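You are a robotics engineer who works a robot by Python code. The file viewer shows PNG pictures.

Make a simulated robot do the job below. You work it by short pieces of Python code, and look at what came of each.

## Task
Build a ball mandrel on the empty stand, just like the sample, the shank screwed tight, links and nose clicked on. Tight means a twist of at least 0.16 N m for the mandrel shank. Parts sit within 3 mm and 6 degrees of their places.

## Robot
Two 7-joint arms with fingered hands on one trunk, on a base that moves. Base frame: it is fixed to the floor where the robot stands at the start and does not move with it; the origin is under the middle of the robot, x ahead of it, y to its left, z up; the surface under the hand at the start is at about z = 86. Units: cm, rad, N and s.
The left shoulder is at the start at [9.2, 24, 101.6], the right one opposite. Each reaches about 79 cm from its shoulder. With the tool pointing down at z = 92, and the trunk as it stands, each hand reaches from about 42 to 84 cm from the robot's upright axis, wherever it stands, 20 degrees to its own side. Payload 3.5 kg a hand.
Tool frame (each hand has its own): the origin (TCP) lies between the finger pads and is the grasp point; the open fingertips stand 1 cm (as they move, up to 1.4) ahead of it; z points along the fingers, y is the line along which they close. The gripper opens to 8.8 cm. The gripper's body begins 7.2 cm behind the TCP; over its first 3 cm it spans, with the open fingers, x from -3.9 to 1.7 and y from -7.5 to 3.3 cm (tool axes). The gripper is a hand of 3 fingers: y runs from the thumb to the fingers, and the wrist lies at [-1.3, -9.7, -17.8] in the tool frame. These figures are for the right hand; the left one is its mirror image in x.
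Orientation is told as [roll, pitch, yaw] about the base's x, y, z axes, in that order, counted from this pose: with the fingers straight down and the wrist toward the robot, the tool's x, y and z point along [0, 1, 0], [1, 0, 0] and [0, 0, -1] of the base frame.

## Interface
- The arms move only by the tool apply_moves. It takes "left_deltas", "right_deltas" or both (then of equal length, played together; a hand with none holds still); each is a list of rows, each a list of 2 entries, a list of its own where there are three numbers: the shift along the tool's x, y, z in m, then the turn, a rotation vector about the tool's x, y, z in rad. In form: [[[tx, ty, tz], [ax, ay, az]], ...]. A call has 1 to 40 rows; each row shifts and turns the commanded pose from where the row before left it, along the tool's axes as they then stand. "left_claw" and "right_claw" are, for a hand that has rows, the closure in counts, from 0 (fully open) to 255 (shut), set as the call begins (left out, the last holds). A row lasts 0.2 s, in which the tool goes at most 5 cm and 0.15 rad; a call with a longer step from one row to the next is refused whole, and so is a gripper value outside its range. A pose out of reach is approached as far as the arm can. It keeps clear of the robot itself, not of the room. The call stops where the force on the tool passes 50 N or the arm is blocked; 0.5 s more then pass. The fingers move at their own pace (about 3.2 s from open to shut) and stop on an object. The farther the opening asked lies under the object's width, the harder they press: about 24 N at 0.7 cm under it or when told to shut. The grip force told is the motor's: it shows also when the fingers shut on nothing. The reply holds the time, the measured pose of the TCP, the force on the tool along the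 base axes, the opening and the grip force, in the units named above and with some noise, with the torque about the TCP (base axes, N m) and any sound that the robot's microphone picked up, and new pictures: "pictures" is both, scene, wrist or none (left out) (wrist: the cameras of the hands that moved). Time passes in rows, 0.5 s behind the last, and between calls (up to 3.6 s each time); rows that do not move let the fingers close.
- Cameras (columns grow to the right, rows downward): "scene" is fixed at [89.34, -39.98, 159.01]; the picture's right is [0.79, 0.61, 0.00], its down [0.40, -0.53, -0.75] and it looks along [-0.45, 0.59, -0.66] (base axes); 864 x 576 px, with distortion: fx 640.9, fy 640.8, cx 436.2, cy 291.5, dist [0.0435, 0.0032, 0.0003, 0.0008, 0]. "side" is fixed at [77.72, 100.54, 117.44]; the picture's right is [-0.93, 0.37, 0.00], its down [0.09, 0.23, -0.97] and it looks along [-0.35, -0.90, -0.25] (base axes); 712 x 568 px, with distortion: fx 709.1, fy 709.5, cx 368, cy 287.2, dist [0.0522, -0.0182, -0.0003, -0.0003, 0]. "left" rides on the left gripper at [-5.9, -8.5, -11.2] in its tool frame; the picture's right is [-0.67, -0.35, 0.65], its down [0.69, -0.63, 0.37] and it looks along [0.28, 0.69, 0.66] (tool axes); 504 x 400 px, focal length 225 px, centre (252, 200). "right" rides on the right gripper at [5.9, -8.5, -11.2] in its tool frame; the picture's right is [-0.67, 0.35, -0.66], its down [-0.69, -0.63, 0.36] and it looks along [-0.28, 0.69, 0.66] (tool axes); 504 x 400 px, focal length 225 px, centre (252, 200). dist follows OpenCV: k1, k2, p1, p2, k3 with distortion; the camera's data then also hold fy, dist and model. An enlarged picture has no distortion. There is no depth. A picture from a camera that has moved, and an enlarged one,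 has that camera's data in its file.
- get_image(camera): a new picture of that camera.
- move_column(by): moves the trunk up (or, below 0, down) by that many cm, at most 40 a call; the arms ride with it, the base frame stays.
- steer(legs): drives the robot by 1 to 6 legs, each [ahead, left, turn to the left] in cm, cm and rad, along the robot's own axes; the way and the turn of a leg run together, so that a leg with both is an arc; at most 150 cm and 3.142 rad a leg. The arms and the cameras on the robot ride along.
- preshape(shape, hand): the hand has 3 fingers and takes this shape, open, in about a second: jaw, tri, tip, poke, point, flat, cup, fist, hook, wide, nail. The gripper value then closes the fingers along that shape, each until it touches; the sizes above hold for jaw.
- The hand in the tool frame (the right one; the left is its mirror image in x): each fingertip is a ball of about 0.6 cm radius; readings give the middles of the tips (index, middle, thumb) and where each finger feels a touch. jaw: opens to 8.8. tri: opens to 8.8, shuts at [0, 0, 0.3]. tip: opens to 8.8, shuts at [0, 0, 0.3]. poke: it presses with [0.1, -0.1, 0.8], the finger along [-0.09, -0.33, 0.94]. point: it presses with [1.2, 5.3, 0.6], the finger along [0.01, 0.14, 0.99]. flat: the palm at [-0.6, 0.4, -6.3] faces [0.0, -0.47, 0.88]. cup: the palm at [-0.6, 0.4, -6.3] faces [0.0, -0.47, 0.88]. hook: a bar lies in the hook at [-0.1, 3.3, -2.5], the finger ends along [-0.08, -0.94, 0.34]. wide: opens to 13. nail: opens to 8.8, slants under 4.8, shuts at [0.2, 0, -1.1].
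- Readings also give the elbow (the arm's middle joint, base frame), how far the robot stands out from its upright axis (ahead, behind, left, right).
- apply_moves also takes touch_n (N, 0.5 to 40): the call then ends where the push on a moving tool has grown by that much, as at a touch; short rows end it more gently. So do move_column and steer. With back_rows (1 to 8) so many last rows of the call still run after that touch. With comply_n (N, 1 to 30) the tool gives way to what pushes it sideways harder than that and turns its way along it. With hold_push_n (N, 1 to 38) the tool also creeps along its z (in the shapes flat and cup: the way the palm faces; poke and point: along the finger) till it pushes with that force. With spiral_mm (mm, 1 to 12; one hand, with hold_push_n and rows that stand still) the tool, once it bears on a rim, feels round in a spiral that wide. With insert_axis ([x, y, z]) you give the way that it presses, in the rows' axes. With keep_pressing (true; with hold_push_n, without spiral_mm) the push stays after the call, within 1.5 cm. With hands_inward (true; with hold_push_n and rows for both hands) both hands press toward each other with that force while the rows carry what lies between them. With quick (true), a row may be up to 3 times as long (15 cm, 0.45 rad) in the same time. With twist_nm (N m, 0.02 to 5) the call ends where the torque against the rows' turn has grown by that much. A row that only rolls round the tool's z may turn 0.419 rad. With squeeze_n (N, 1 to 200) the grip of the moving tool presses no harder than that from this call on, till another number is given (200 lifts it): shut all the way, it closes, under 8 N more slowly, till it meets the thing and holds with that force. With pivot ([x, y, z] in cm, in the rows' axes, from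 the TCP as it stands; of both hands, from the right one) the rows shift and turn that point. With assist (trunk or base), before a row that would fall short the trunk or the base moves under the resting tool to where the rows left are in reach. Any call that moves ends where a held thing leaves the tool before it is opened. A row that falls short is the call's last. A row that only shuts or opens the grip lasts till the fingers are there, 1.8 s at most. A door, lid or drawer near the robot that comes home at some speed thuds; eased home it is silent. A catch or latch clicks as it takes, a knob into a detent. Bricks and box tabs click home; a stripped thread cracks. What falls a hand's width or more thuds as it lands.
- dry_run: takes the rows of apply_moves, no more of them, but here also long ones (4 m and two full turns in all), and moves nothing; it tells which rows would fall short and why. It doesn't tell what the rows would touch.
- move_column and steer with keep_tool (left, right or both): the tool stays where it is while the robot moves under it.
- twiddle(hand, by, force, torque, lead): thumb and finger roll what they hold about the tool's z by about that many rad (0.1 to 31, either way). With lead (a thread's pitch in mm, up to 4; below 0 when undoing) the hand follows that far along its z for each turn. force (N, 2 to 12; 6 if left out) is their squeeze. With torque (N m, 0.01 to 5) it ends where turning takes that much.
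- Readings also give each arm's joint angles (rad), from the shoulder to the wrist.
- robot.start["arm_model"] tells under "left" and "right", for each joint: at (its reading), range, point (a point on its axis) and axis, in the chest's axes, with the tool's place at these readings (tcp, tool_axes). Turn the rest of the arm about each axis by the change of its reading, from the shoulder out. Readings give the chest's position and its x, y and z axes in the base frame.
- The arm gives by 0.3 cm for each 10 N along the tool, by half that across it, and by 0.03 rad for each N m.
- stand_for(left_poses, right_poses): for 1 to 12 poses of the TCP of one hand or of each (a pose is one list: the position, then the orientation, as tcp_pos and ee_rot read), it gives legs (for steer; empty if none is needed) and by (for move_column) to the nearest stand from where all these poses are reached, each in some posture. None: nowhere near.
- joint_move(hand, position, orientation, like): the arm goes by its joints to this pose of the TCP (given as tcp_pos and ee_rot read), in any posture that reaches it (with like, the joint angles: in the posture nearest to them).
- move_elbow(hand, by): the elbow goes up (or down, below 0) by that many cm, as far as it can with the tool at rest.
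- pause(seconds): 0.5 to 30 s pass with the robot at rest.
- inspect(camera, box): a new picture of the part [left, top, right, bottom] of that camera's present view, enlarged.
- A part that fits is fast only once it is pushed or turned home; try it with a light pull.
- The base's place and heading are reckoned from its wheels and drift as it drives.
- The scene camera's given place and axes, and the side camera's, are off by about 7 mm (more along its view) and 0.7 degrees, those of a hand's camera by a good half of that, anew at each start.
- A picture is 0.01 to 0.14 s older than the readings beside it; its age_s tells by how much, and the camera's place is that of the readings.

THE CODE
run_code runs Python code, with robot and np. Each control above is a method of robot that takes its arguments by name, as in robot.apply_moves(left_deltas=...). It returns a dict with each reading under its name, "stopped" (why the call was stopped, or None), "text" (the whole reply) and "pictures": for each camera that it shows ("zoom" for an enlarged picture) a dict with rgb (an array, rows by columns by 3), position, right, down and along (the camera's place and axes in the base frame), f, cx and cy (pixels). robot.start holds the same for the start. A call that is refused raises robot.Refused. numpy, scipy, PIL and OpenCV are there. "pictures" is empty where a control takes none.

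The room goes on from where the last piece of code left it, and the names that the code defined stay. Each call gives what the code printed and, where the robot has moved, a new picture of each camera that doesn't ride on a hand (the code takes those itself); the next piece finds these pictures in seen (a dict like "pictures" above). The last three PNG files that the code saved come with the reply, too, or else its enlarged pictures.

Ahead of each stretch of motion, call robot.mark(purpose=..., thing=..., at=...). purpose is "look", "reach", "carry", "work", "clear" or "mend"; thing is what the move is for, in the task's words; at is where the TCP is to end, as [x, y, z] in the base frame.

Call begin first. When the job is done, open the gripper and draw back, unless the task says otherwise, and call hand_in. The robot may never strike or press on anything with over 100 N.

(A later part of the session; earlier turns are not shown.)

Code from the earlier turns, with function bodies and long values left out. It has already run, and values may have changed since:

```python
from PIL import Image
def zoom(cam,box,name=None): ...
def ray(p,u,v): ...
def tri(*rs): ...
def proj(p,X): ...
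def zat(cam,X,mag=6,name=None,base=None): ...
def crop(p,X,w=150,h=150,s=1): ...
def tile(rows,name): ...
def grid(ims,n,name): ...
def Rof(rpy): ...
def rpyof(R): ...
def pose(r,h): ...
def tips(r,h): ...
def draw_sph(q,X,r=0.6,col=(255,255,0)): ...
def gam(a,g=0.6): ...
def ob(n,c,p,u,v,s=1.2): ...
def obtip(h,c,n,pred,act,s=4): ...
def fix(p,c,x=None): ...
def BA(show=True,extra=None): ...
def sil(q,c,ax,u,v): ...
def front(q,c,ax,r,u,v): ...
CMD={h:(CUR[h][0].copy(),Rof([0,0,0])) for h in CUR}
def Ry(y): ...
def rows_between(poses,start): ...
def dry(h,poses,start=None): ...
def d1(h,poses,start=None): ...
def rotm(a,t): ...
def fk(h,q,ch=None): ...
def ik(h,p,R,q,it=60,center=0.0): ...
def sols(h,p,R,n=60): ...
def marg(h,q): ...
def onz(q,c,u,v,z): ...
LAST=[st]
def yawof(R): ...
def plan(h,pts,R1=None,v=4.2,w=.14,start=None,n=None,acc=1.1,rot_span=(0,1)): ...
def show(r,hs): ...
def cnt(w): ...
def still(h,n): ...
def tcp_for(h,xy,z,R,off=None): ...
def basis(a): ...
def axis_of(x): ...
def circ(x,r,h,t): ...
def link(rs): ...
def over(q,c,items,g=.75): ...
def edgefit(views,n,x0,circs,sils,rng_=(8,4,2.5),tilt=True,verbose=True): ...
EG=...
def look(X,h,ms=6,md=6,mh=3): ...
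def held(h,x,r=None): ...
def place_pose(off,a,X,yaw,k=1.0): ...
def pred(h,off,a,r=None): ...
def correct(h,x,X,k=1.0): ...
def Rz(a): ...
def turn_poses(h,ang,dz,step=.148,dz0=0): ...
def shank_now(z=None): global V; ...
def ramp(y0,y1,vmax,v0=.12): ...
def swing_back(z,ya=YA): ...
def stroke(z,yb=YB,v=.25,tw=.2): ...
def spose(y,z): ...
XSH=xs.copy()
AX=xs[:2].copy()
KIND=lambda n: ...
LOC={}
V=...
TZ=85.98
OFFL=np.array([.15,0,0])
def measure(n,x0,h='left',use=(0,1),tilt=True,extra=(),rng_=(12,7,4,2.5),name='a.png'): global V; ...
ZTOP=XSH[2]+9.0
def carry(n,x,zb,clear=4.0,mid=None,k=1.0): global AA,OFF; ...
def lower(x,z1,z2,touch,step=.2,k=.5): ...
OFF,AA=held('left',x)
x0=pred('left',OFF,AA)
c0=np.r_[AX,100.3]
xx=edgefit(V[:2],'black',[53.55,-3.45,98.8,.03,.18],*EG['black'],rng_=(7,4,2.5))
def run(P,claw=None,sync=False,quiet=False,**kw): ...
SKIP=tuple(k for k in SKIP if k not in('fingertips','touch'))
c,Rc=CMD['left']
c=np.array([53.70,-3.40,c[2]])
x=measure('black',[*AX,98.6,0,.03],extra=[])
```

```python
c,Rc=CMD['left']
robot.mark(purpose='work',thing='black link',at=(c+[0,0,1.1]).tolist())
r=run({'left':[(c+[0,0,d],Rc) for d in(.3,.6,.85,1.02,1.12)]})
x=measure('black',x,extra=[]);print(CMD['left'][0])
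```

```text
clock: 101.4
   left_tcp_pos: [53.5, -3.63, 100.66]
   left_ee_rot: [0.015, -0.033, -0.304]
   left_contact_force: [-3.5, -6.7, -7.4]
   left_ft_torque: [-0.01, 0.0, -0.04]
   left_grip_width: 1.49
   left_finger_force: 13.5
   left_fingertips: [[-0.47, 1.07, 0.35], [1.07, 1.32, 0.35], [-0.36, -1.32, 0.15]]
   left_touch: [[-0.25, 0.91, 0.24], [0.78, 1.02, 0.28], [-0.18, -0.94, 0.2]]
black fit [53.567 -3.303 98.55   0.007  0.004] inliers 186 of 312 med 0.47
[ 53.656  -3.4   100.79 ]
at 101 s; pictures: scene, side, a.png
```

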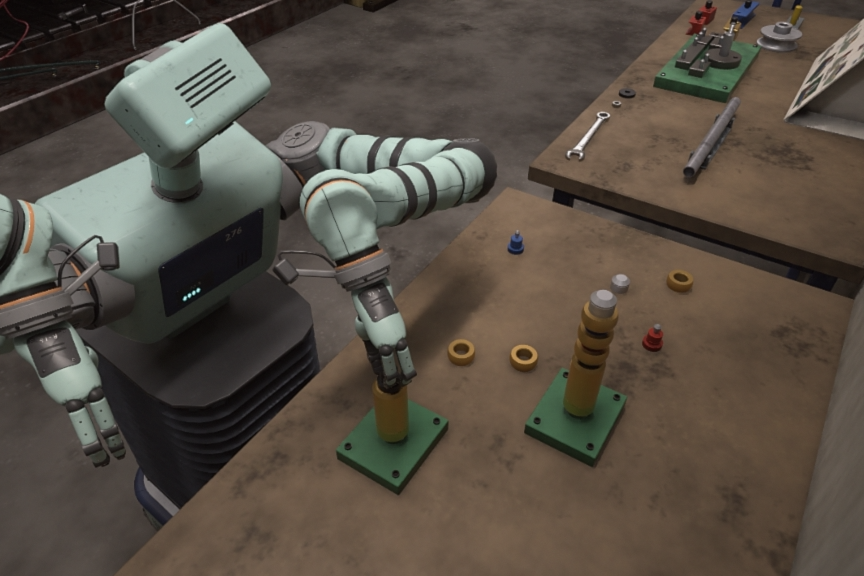

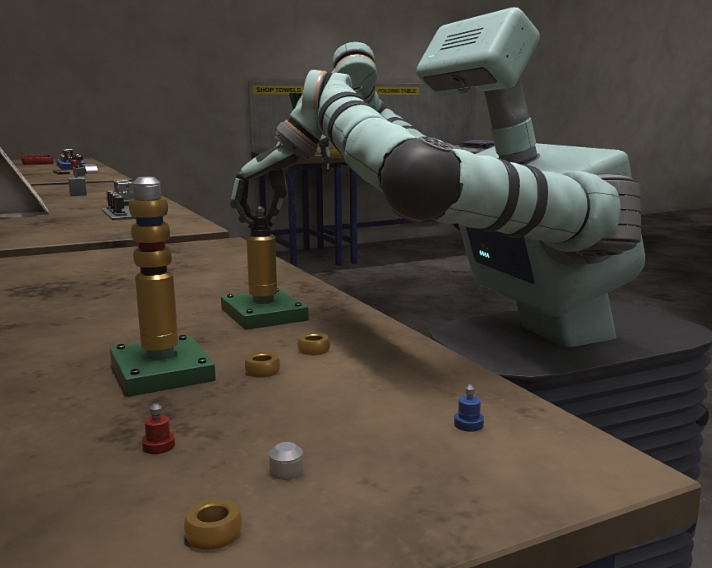

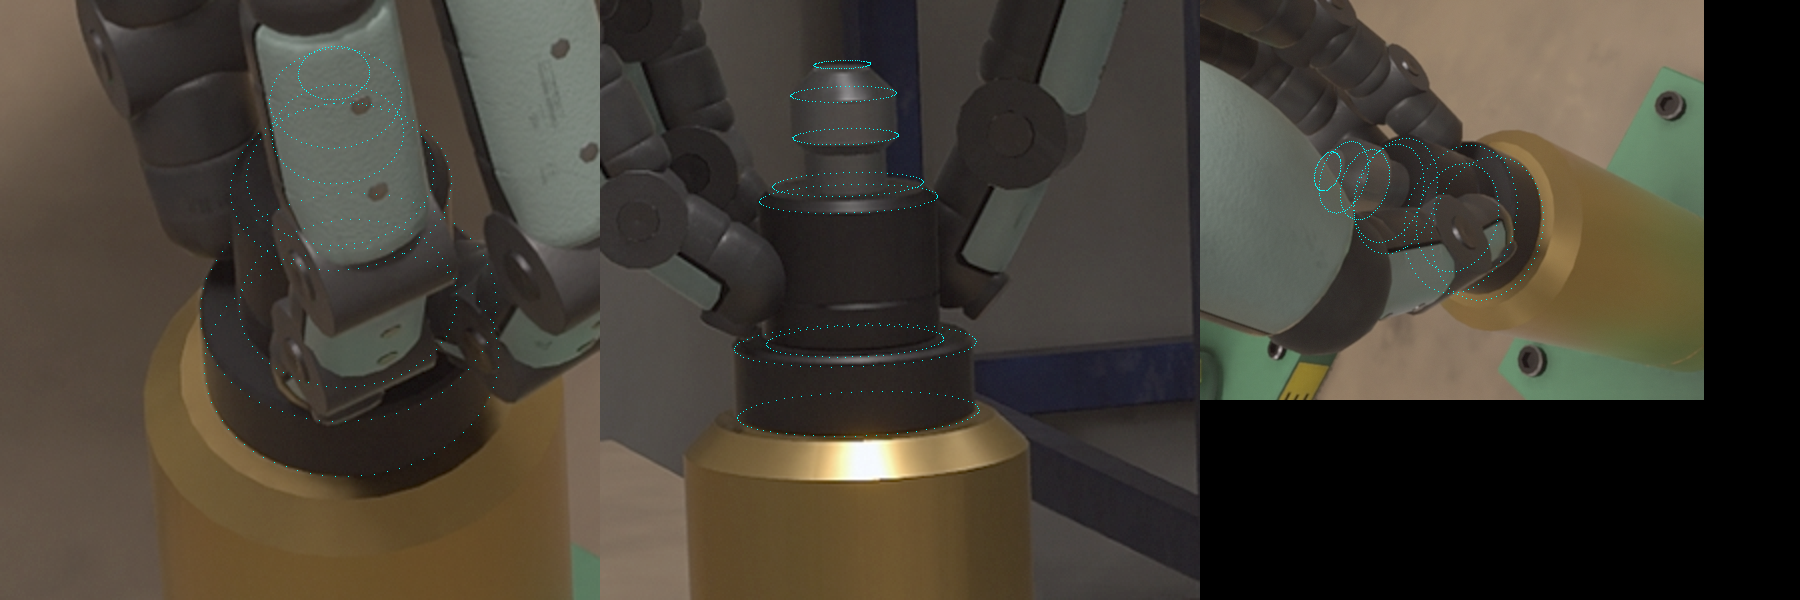

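```python
DONE={'black':x.copy()}
def goto_part(n,zg,yaw,w,ztop,hover=3.0,mid=None,prev=None):
    """open, rise off the mandrel, arc to just above the grasp pose"""
    global G
    G=tcp_for('left',LOC[n],zg,Ry(yaw),OFFL);c=CMD['left'][0]
    pts=[[c[0],c[1],ztop]]+(mid or [])+[[G[0],G[1],min(ztop,G[2]+14)],G+[0,0,hover]]
    ps=still('left',1)+plan('left',pts,Ry(yaw),v=4.2,acc=1.1,rot_span=(.05,.85));t=d1('left',ps+[(G,Ry(yaw))]);print(len(ps),t)
    assert t.startswith('every')
    return ps
OFFL=np.array([.13,0,0])
ps=goto_part('ball1',TZ+1.2,-.3,6.2,108)
print(np.array([p for p,_ in ps]))
robot.mark(purpose='clear',thing='black link',at=CMD['left'][0].tolist())
r=run({'left':ps[:1]},{'left':cnt(4)},quiet=True)
robot.mark(purpose='reach',thing='first ball',at=G.tolist())
r=run({'left':ps[1:]},{'left':cnt(6.2)});print(CMD['left'][0])
DONE['black']=measure('black',DONE['black'],h=None,name='b.png')
x=measure('ball1',LOC['ball1'],tilt=False)
```

```text
12 every row is in reach
[[ 53.656  -3.4   100.79 ]
 [ 53.653  -3.38  101.447]
 [ 53.613  -3.064 103.165]
 [ 53.383  -1.281 105.27 ]
 [ 52.889   2.561 105.51 ]
 [ 52.38    6.518 104.283]
 [ 51.922  10.072 102.154]
 [ 51.574  12.777  99.011]
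 [ 51.381  14.279  95.385]
 [ 51.317  14.779  92.586]
 [ 51.303  14.889  90.837]
 [ 51.302  14.897  90.18 ]]
   clock: 107.5
   left_tcp_pos: [51.31, 14.81, 90.35]
   left_ee_rot: [0.001, -0.001, -0.304]
   left_contact_force: [-0.5, -0.7, -0.2]
   left_ft_torque: [-0.02, -0.01, 0.01]
   left_grip_width: 6.11
   left_finger_force: 0.1
   left_fingertips: [[-0.51, 3.74, 0.3], [0.92, 3.76, 0.4], [-0.02, -3.77, 0.13]]
[51.302 14.897 90.18 ]
black fit [53.571 -3.308 98.548  0.004 -0.003] inliers 270 of 312 med 0.49
ball1 fit [51.334 15.016 85.971  0.     0.   ] inliers 172 of 208 med 0.39
at 108 s; pictures: scene, side, b.png, a.png
```

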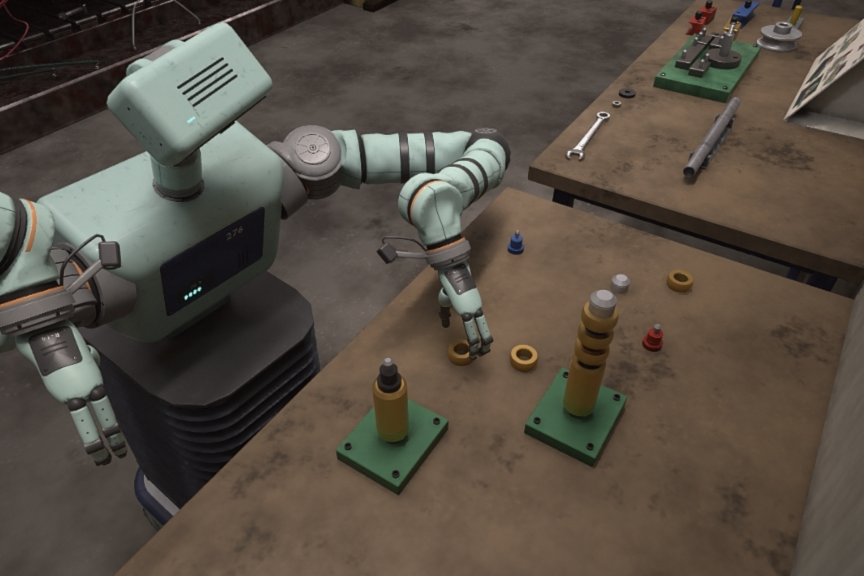

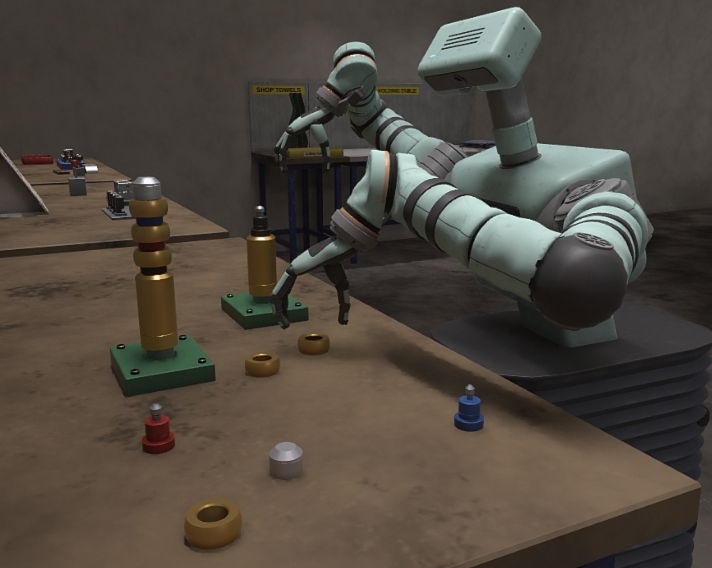

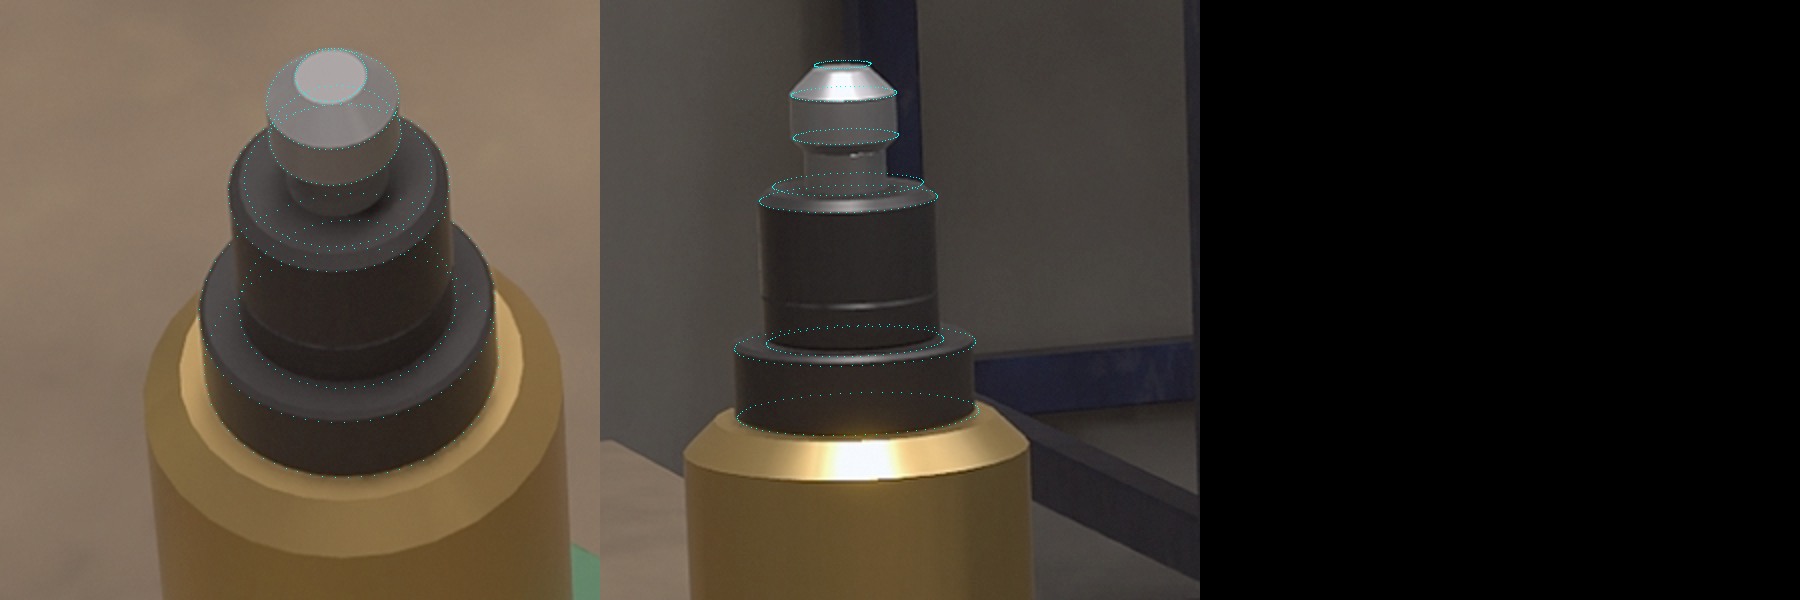

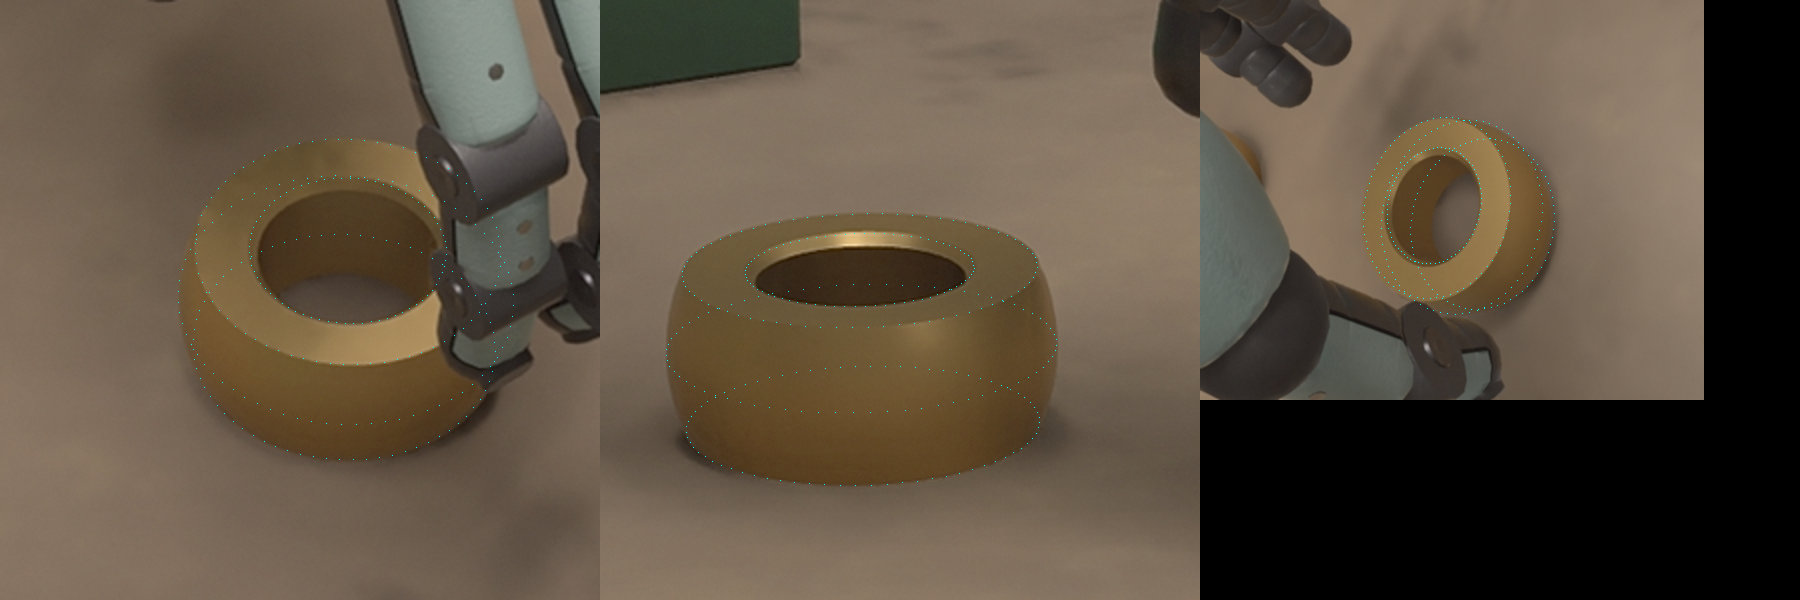

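```python
OFFL=np.array([.05,0,0])
def grasp(n,x,zg,sq):
    global G
    CMD['left']=(pose(LAST[-1],'left')[0]*.8+CMD['left'][0]*.2,CMD['left'][1])
    G=tcp_for('left',x,zg,CMD['left'][1],OFFL)
    r=run({'left':plan('left',[G],v=1.3,acc=.7)},quiet=True);print(r['stopped'],r['left_tcp_pos'],G,r['left_contact_force'])
    x2=measure(n,x,tilt=False)
    assert not r['stopped'] and np.linalg.norm(x2[:2]-x[:2])<.15
    r=run({'left':still('left',3)},{'left':255},squeeze_n=sq)
    return measure(n,x2)
x=grasp('ball1',x,TZ+1.2,11)
```

```text
None [51.44, 14.97, 87.25] [51.319 14.968 87.18 ] [-0.4, 0.9, 0.5]
ball1 fit [51.327 15.009 85.968  0.     0.   ] inliers 167 of 208 med 0.40
   clock: 110.6
   left_tcp_pos: [51.43, 14.96, 87.24]
   left_ee_rot: [0.001, 0.001, -0.304]
   left_contact_force: [0.3, 0.8, 0.1]
   left_mean force: [-0.09, 0.06, 0.05]
   left_ft_torque: [0.02, 0.02, 0.01]
   left_grip_width: 3.68
   left_finger_force: 9.0
   left_fingertips: [[-0.52, 2.47, 0.33], [0.96, 2.42, 0.3], [-0.06, -2.65, 0.26]]
   left_touch: [[-0.39, 2.06, 0.36], [0.71, 2.0, 0.33], [-0.01, -2.08, 0.18]]
ball1 fit [51.256 15.05  85.971  0.001  0.004] inliers 155 of 208 med 0.26
at 111 s; pictures: scene, side, a.png
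```

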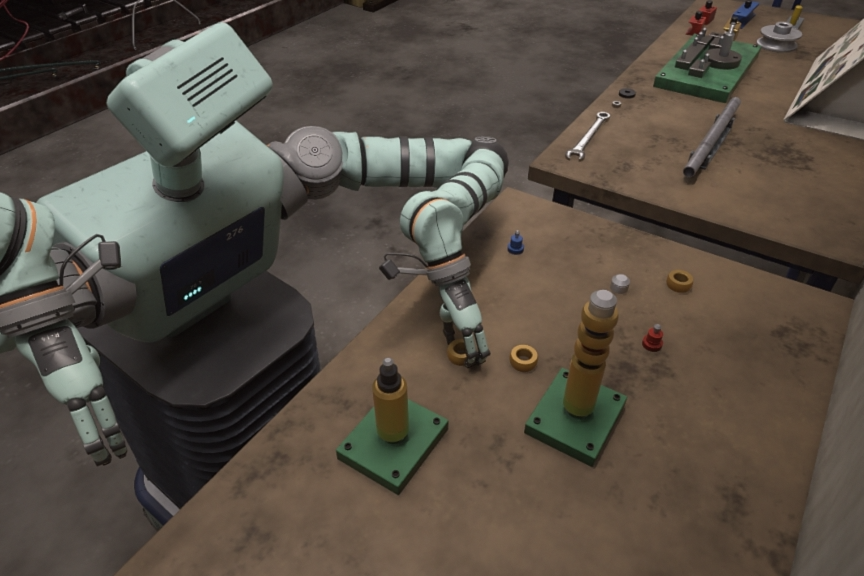

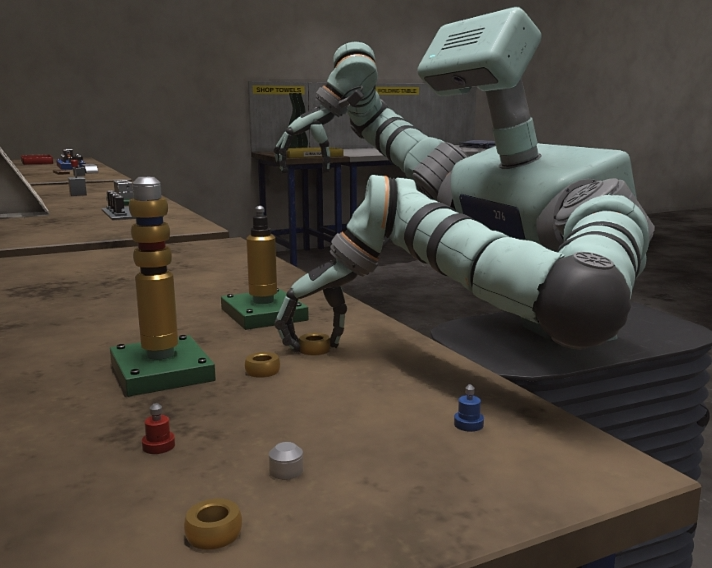

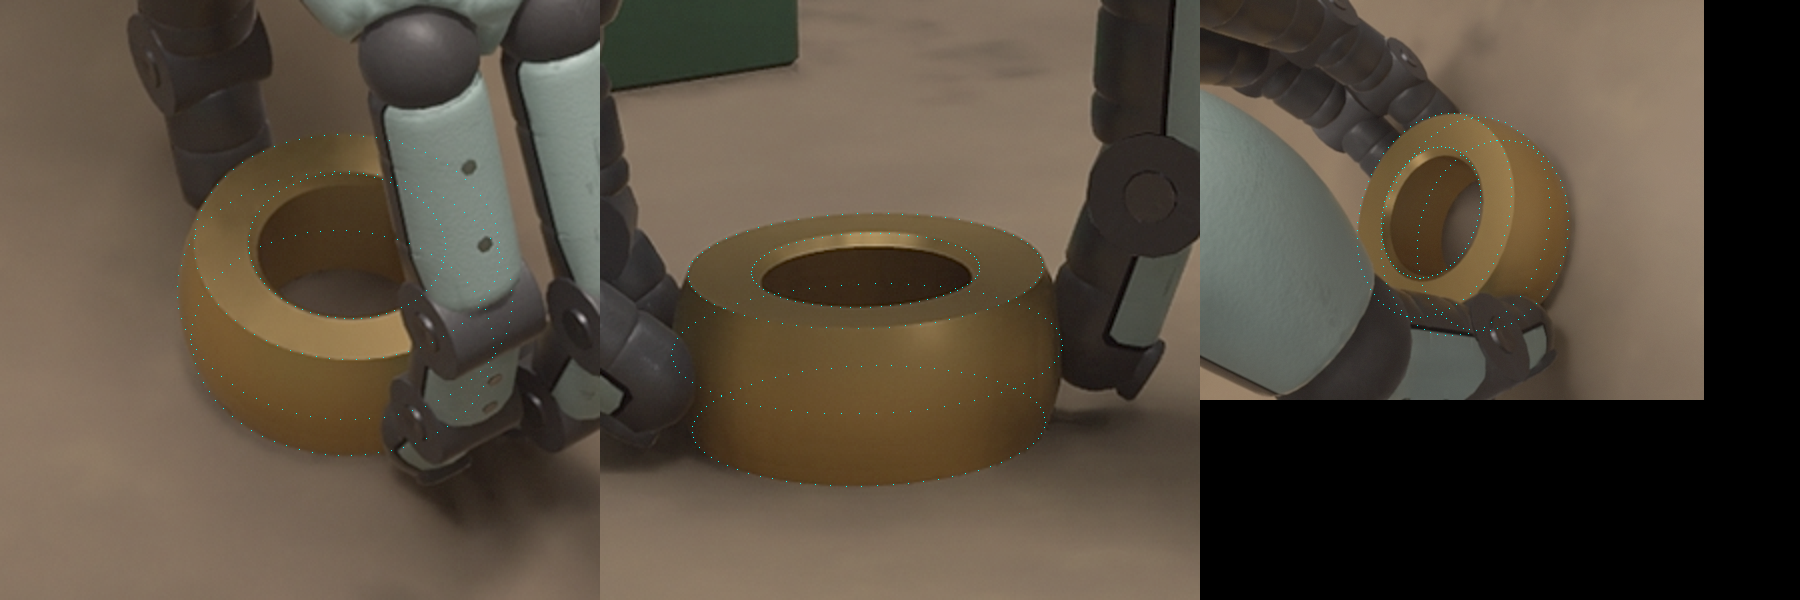

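```python
AX=np.array([53.585,-3.32])
def clearance(ps,ztop,below,rad):
    P=np.array([CMD['left'][0]]+[p for p,_ in ps]);P=np.vstack([np.linspace(a,b,10) for a,b in zip(P[:-1],P[1:])])
    d=np.linalg.norm(P[:,:2]-AX,axis=1);m=(d<rad)&(d>.5)
    return round(float((P[m,2]-below-ztop).min()),2)
EG['ball']=([(1.94,1.8,'all'),(1.25,1.8,'all'),(1.94,0,'front')],[(2.14,.75,1.05)])
zb=DONE['black'][2]
ps=carry('ball1',x,zb+4.4+.35,clear=5.5);print('clear',clearance(ps,zb+4.4,1.3,4.5))
assert clearance(ps,zb+4.4,1.3,4.5)>.8
robot.mark(purpose='carry',thing='first ball',at=[*AX,zb+.9+1.27])
r=run({'left':ps})
x0=pred('left',OFF,AA);print(x0,CMD['left'][0])
x=measure('ball1',x0,extra=[('black',DONE['black'])])
```

```text
in hand [ 0.032 -0.192  1.269] [ 0.005 -0.001 -1.   ]
12 every row is in reach
clear 2.26
   clock: 114.2
   left_tcp_pos: [53.65, -3.3, 104.66]
   left_ee_rot: [0.003, -0.001, -0.304]
   left_contact_force: [-0.5, -0.1, -1.2]
   left_ft_torque: [0.0, 0.03, -0.05]
   left_grip_width: 3.48
   left_finger_force: 10.8
   left_fingertips: [[-0.44, 2.23, 0.35], [1.0, 2.33, 0.4], [-0.06, -2.47, 0.21]]
   left_touch: [[-0.39, 1.93, 0.34], [0.81, 2.01, 0.39], [0.08, -2.13, 0.14]]
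[ 53.479  -3.208 103.39   -0.001   0.003] [ 53.758  -3.414 104.567]
ball1 fit [ 53.498  -3.241 103.382   0.01   -0.002] inliers 170 of 256 med 0.35
at 114 s; pictures: scene, side, a.png
```

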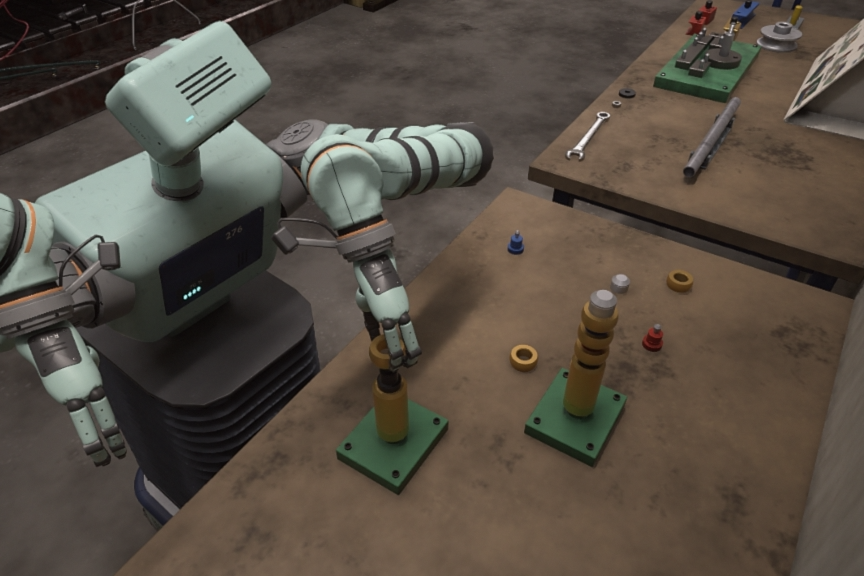

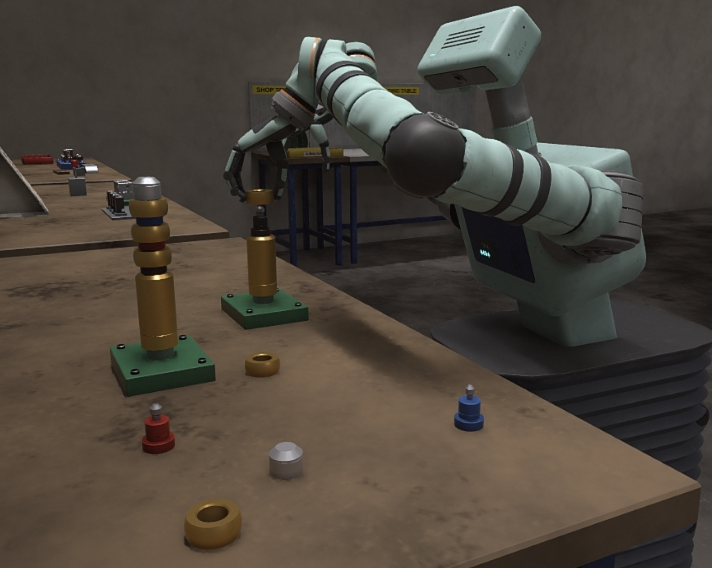

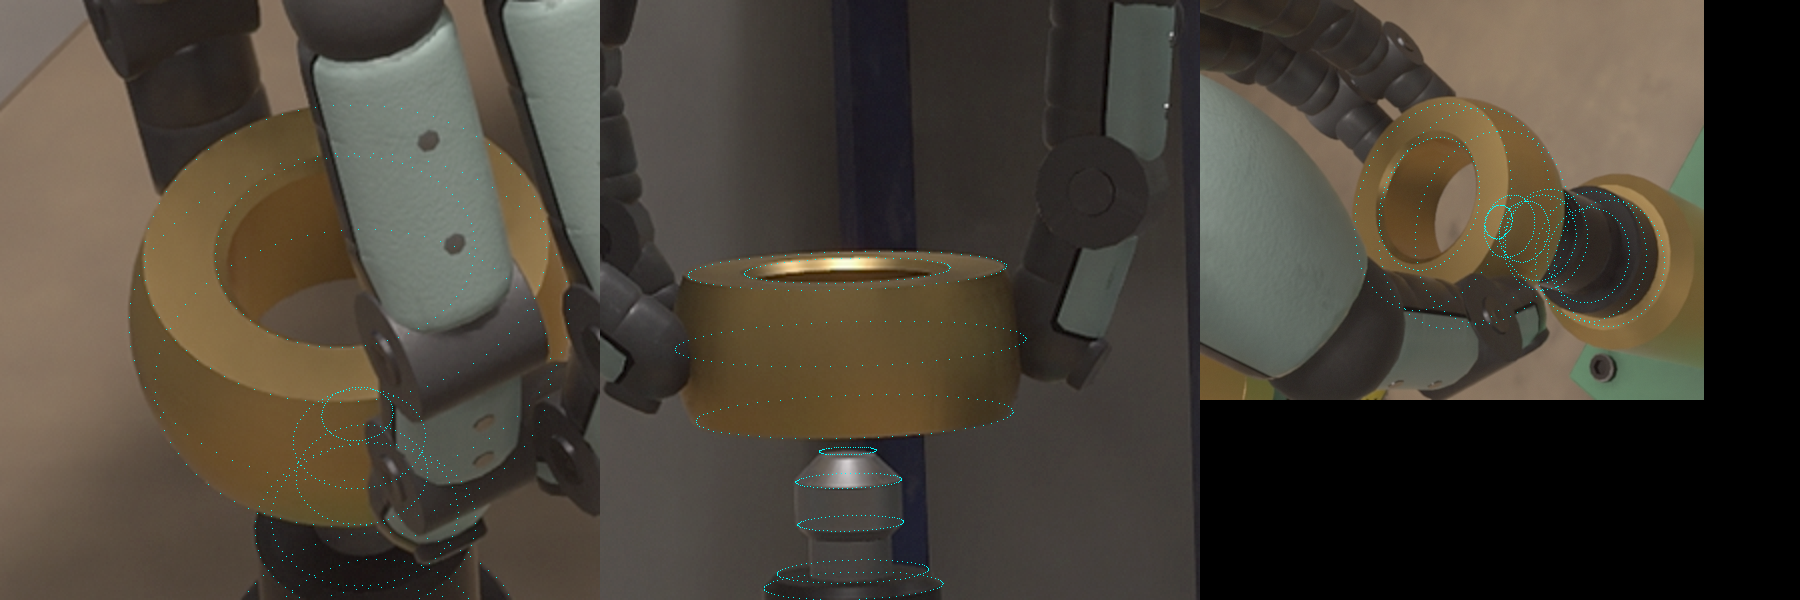

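```python
def ball_down(n,x,link):
    global OFF,AA
    zb=DONE[link][2];OFF,AA=held('left',x)
    tgt,Rt=correct('left',x,[*(AX*.7+x[:2]*.3),zb+3.2],.5)
    r=run({'left':plan('left',[tgt],Rt,n=3)},quiet=True);print(r['left_tcp_pos'],r['left_contact_force'])
    x=measure(n,pred('left',OFF,AA));OFF,AA=held('left',x)
    assert np.linalg.norm(x[:2]-AX)<.3
    r=lower(x,zb+2.95,zb+.6,5,step=.26,k=.3)
    x=measure(n,pred('left',OFF,AA));print('want z',zb+.9)
    return x
x=ball_down('ball1',x,'black')
```

```text
[53.63, -3.33, 102.98] [-0.5, 0.1, -1.8]
ball1 fit [ 53.574  -3.206 101.708  -0.005  -0.062] inliers 141 of 256 med 0.61
   clock: 118.0
   left_tcp_pos: [53.67, -3.49, 100.9]
   left_ee_rot: [-0.011, -0.007, -0.304]
   left_contact_force: [-0.8, 0.8, 0.3]
   left_ft_torque: [0.03, 0.01, 0.03]
   left_grip_width: 3.48
   left_finger_force: 11.5
   left_fingertips: [[-0.44, 2.23, 0.35], [1.0, 2.33, 0.4], [-0.06, -2.63, 0.26]]
   left_touch: [[-0.34, 2.05, 0.31], [0.79, 1.87, 0.36], [0.03, -2.2, 0.18]]
   stopped in row 11 (left hand): the force on the tool changed by as much as was asked; the commanded pose now lies on the row's line, as far along as the tool got
ball1 fit [53.618 -3.399 99.514  0.004  0.002] inliers 178 of 256 med 0.30
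want z 99.44757821426181
at 118 s; pictures: scene, side, a.png
```

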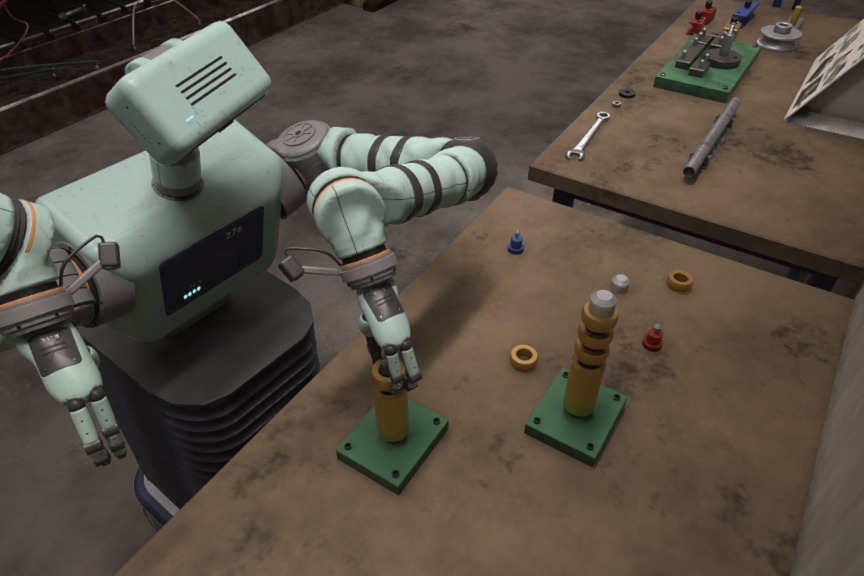

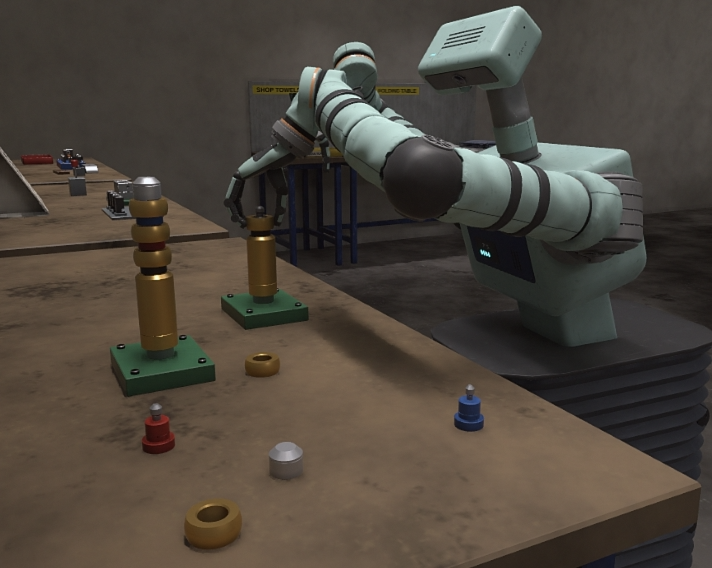

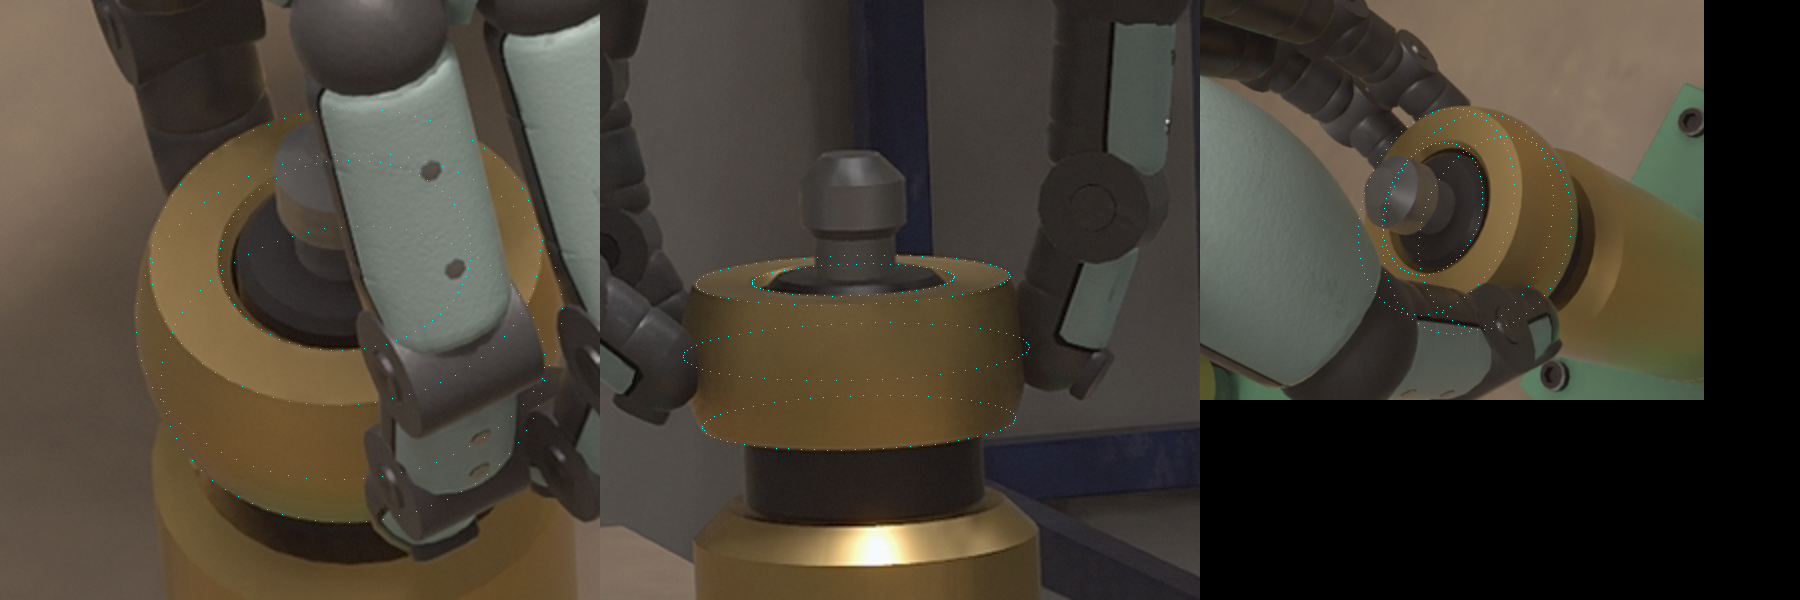

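```python
DONE['ball1']=x.copy();OFFL=np.array([.08,0,0])
SAM=np.array([70.87,15.45])
def sample_gap(ps):
    pts=np.array([[0,6.2,0],[0,6.2,-3],[2.4,5,-3],[-2,5,-3],[0,-5.7,0],[-8,-9,-11],[4,-9.7,-17],[-4,-9.7,-17]]);m=99
    for p,R in ps:
        W=p+pts@R.T;W=W[W[:,2]<113]
        if len(W): m=min(m,np.linalg.norm(W[:,:2]-SAM,axis=1).min()-2.2)
    return round(float(m),1)
def go(prev,label,n,zg,yaw,w0,w,ztop,mid=None,hover=3.0):
    LOC[n]=measure(n,LOC[n],h=None,tilt=False,name='b.png')
    ps=goto_part(n,zg,yaw,w,ztop,hover,mid);print('sample gap',sample_gap(ps));assert sample_gap(ps)>2.5
    robot.mark(purpose='clear',thing=prev,at=CMD['left'][0].tolist())
    r=run({'left':ps[:1]},{'left':cnt(w0)},quiet=True);print(r['stopped'],r['left_grip_width'],r.get('heard'))
    robot.mark(purpose='reach',thing=label,at=G.tolist())
    r=run({'left':ps[1:]},{'left':cnt(w)});print(CMD['left'][0],r['left_elbow'])
    return measure(n,LOC[n],tilt=False)
x=go('first ball','red link','red',TZ+2.15,0,5.6,5.6,108.5,mid=[[56,27,107]],hover=4)
DONE['ball1']=measure('ball1',DONE['ball1'],h=None,name='b.png',rng_=(5,3,2.5))
```

```text
red fit [73.259 35.452 86.009 -0.    -0.   ] inliers 283 of 312 med 0.47
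19 every row is in reach
sample gap 6.9
None 5.51 None
   clock: 123.9
   left_tcp_pos: [73.22, 35.33, 91.91]
   left_ee_rot: [-0.001, -0.001, 0.0]
   left_contact_force: [0.3, 0.7, -0.1]
   left_ft_torque: [0.01, -0.02, -0.01]
   left_grip_width: 5.52
   left_finger_force: 0.1
   left_fingertips: [[-0.42, 3.35, 0.29], [0.87, 3.39, 0.41], [0.13, -3.45, 0.2]]
[73.259 35.372 92.13 ] [36.4, 41.97, 101.25]
red fit [73.261 35.451 86.01  -0.    -0.   ] inliers 280 of 312 med 0.47
ball1 fit [53.885 -3.643 99.956  0.001  0.   ] inliers 121 of 256 med 0.25
at 124 s; pictures: scene, side, a.png, b.png
```

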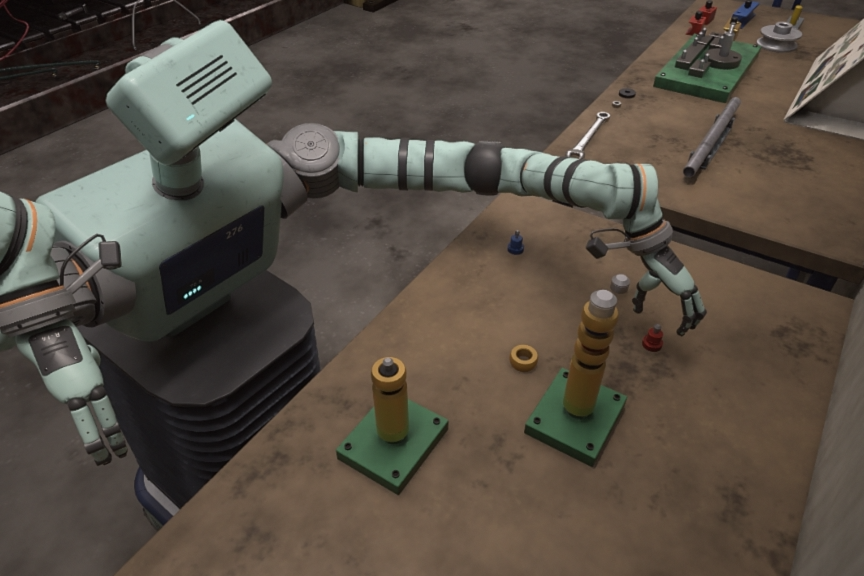

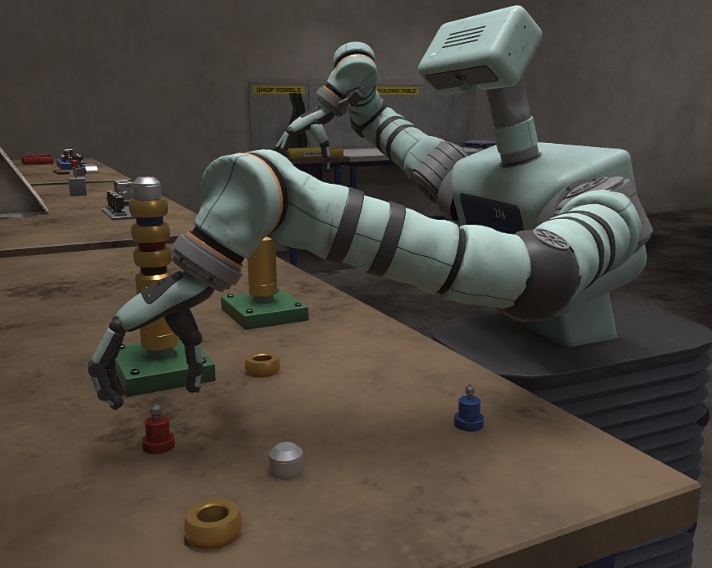

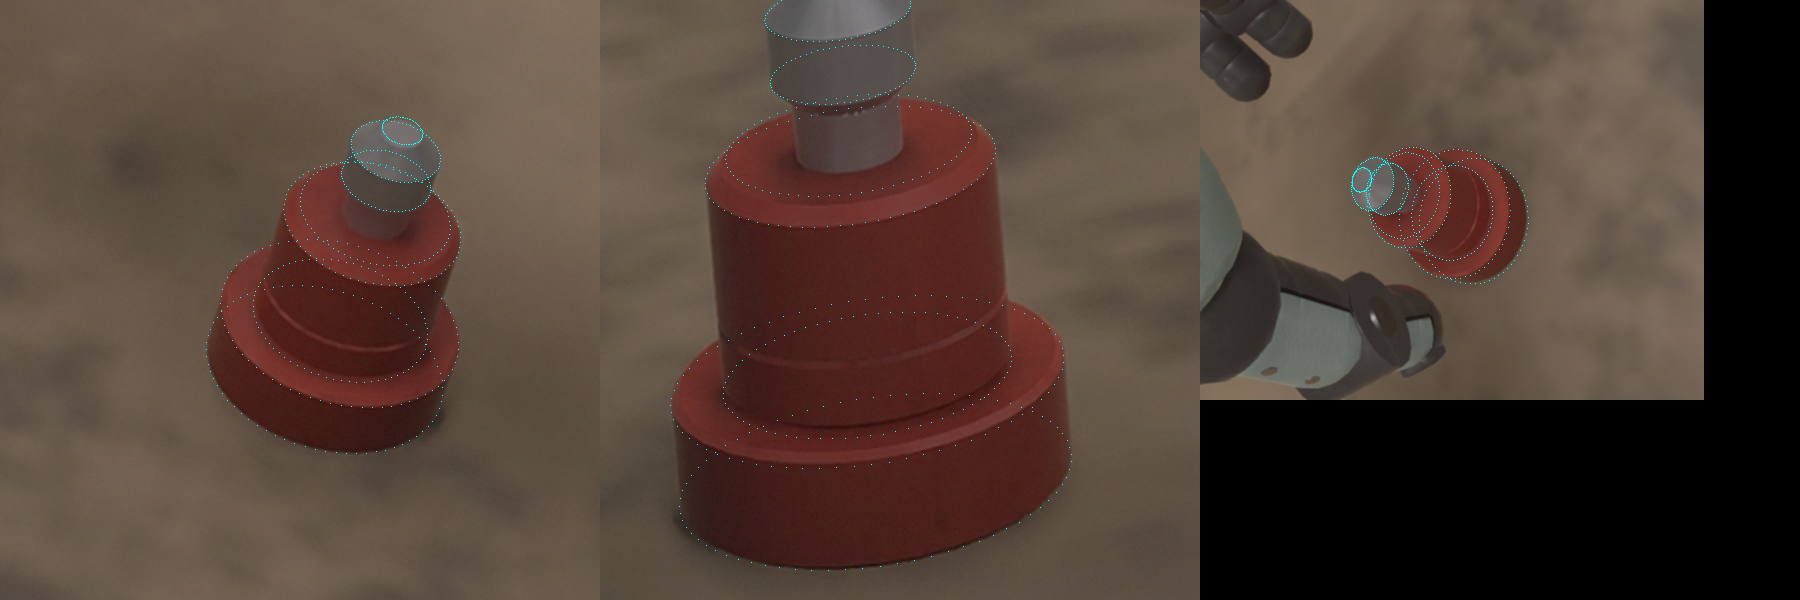

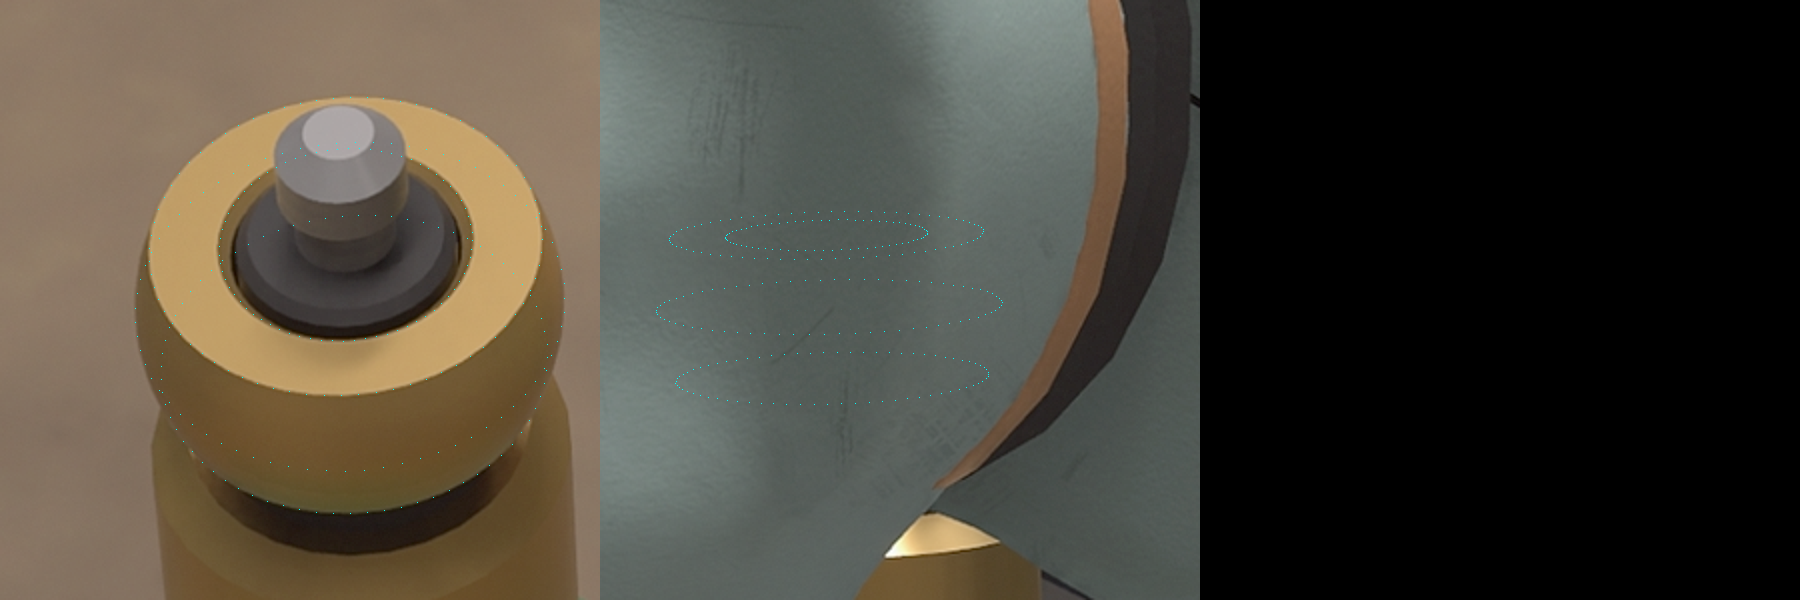

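```python
DONE['ball1']=np.r_[AX,99.5,0,0]
def grasp(n,x,zg,sq,w=None):
    global G
    CMD['left']=(pose(LAST[-1],'left')[0]*.8+CMD['left'][0]*.2,CMD['left'][1])
    G=tcp_for('left',x,zg,CMD['left'][1],OFFL)
    r=run({'left':plan('left',[G],v=1.3,acc=.7)},{'left':cnt(w)} if w else None,quiet=True);print(r['stopped'],r['left_tcp_pos'],G,r['left_contact_force'])
    x2=measure(n,x,tilt=False)
    assert not r['stopped'] and np.linalg.norm(x2[:2]-x[:2])<.15
    r=run({'left':still('left',3)},{'left':255},squeeze_n=sq)
    return measure(n,x2)
x=grasp('red',x,TZ+2.15,11,4.0)
```

```text
None [73.31, 35.39, 88.11] [73.261 35.371 88.13 ] [-0.1, 0.4, 0.1]
red fit [73.26  35.451 86.009  0.    -0.   ] inliers 281 of 312 med 0.50
   clock: 127.6
   left_tcp_pos: [73.32, 35.39, 88.1]
   left_ee_rot: [-0.001, -0.001, 0.001]
   left_contact_force: [-0.6, 0.0, -0.4]
   left_mean force: [0.15, -0.27, 0.09]
   left_ft_torque: [-0.01, 0.0, -0.01]
   left_grip_width: 1.46
   left_finger_force: 9.8
   left_fingertips: [[-0.52, 1.21, 0.25], [0.97, 1.11, 0.32], [-0.05, -1.63, 0.19]]
   left_touch: [[-0.41, 0.89, 0.25], [0.84, 0.7, 0.33], [0.03, -1.25, 0.32]]
red fit [73.229 35.513 86.008 -0.002 -0.005] inliers 253 of 312 med 0.26
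at 128 s; pictures: scene, side, a.png
```

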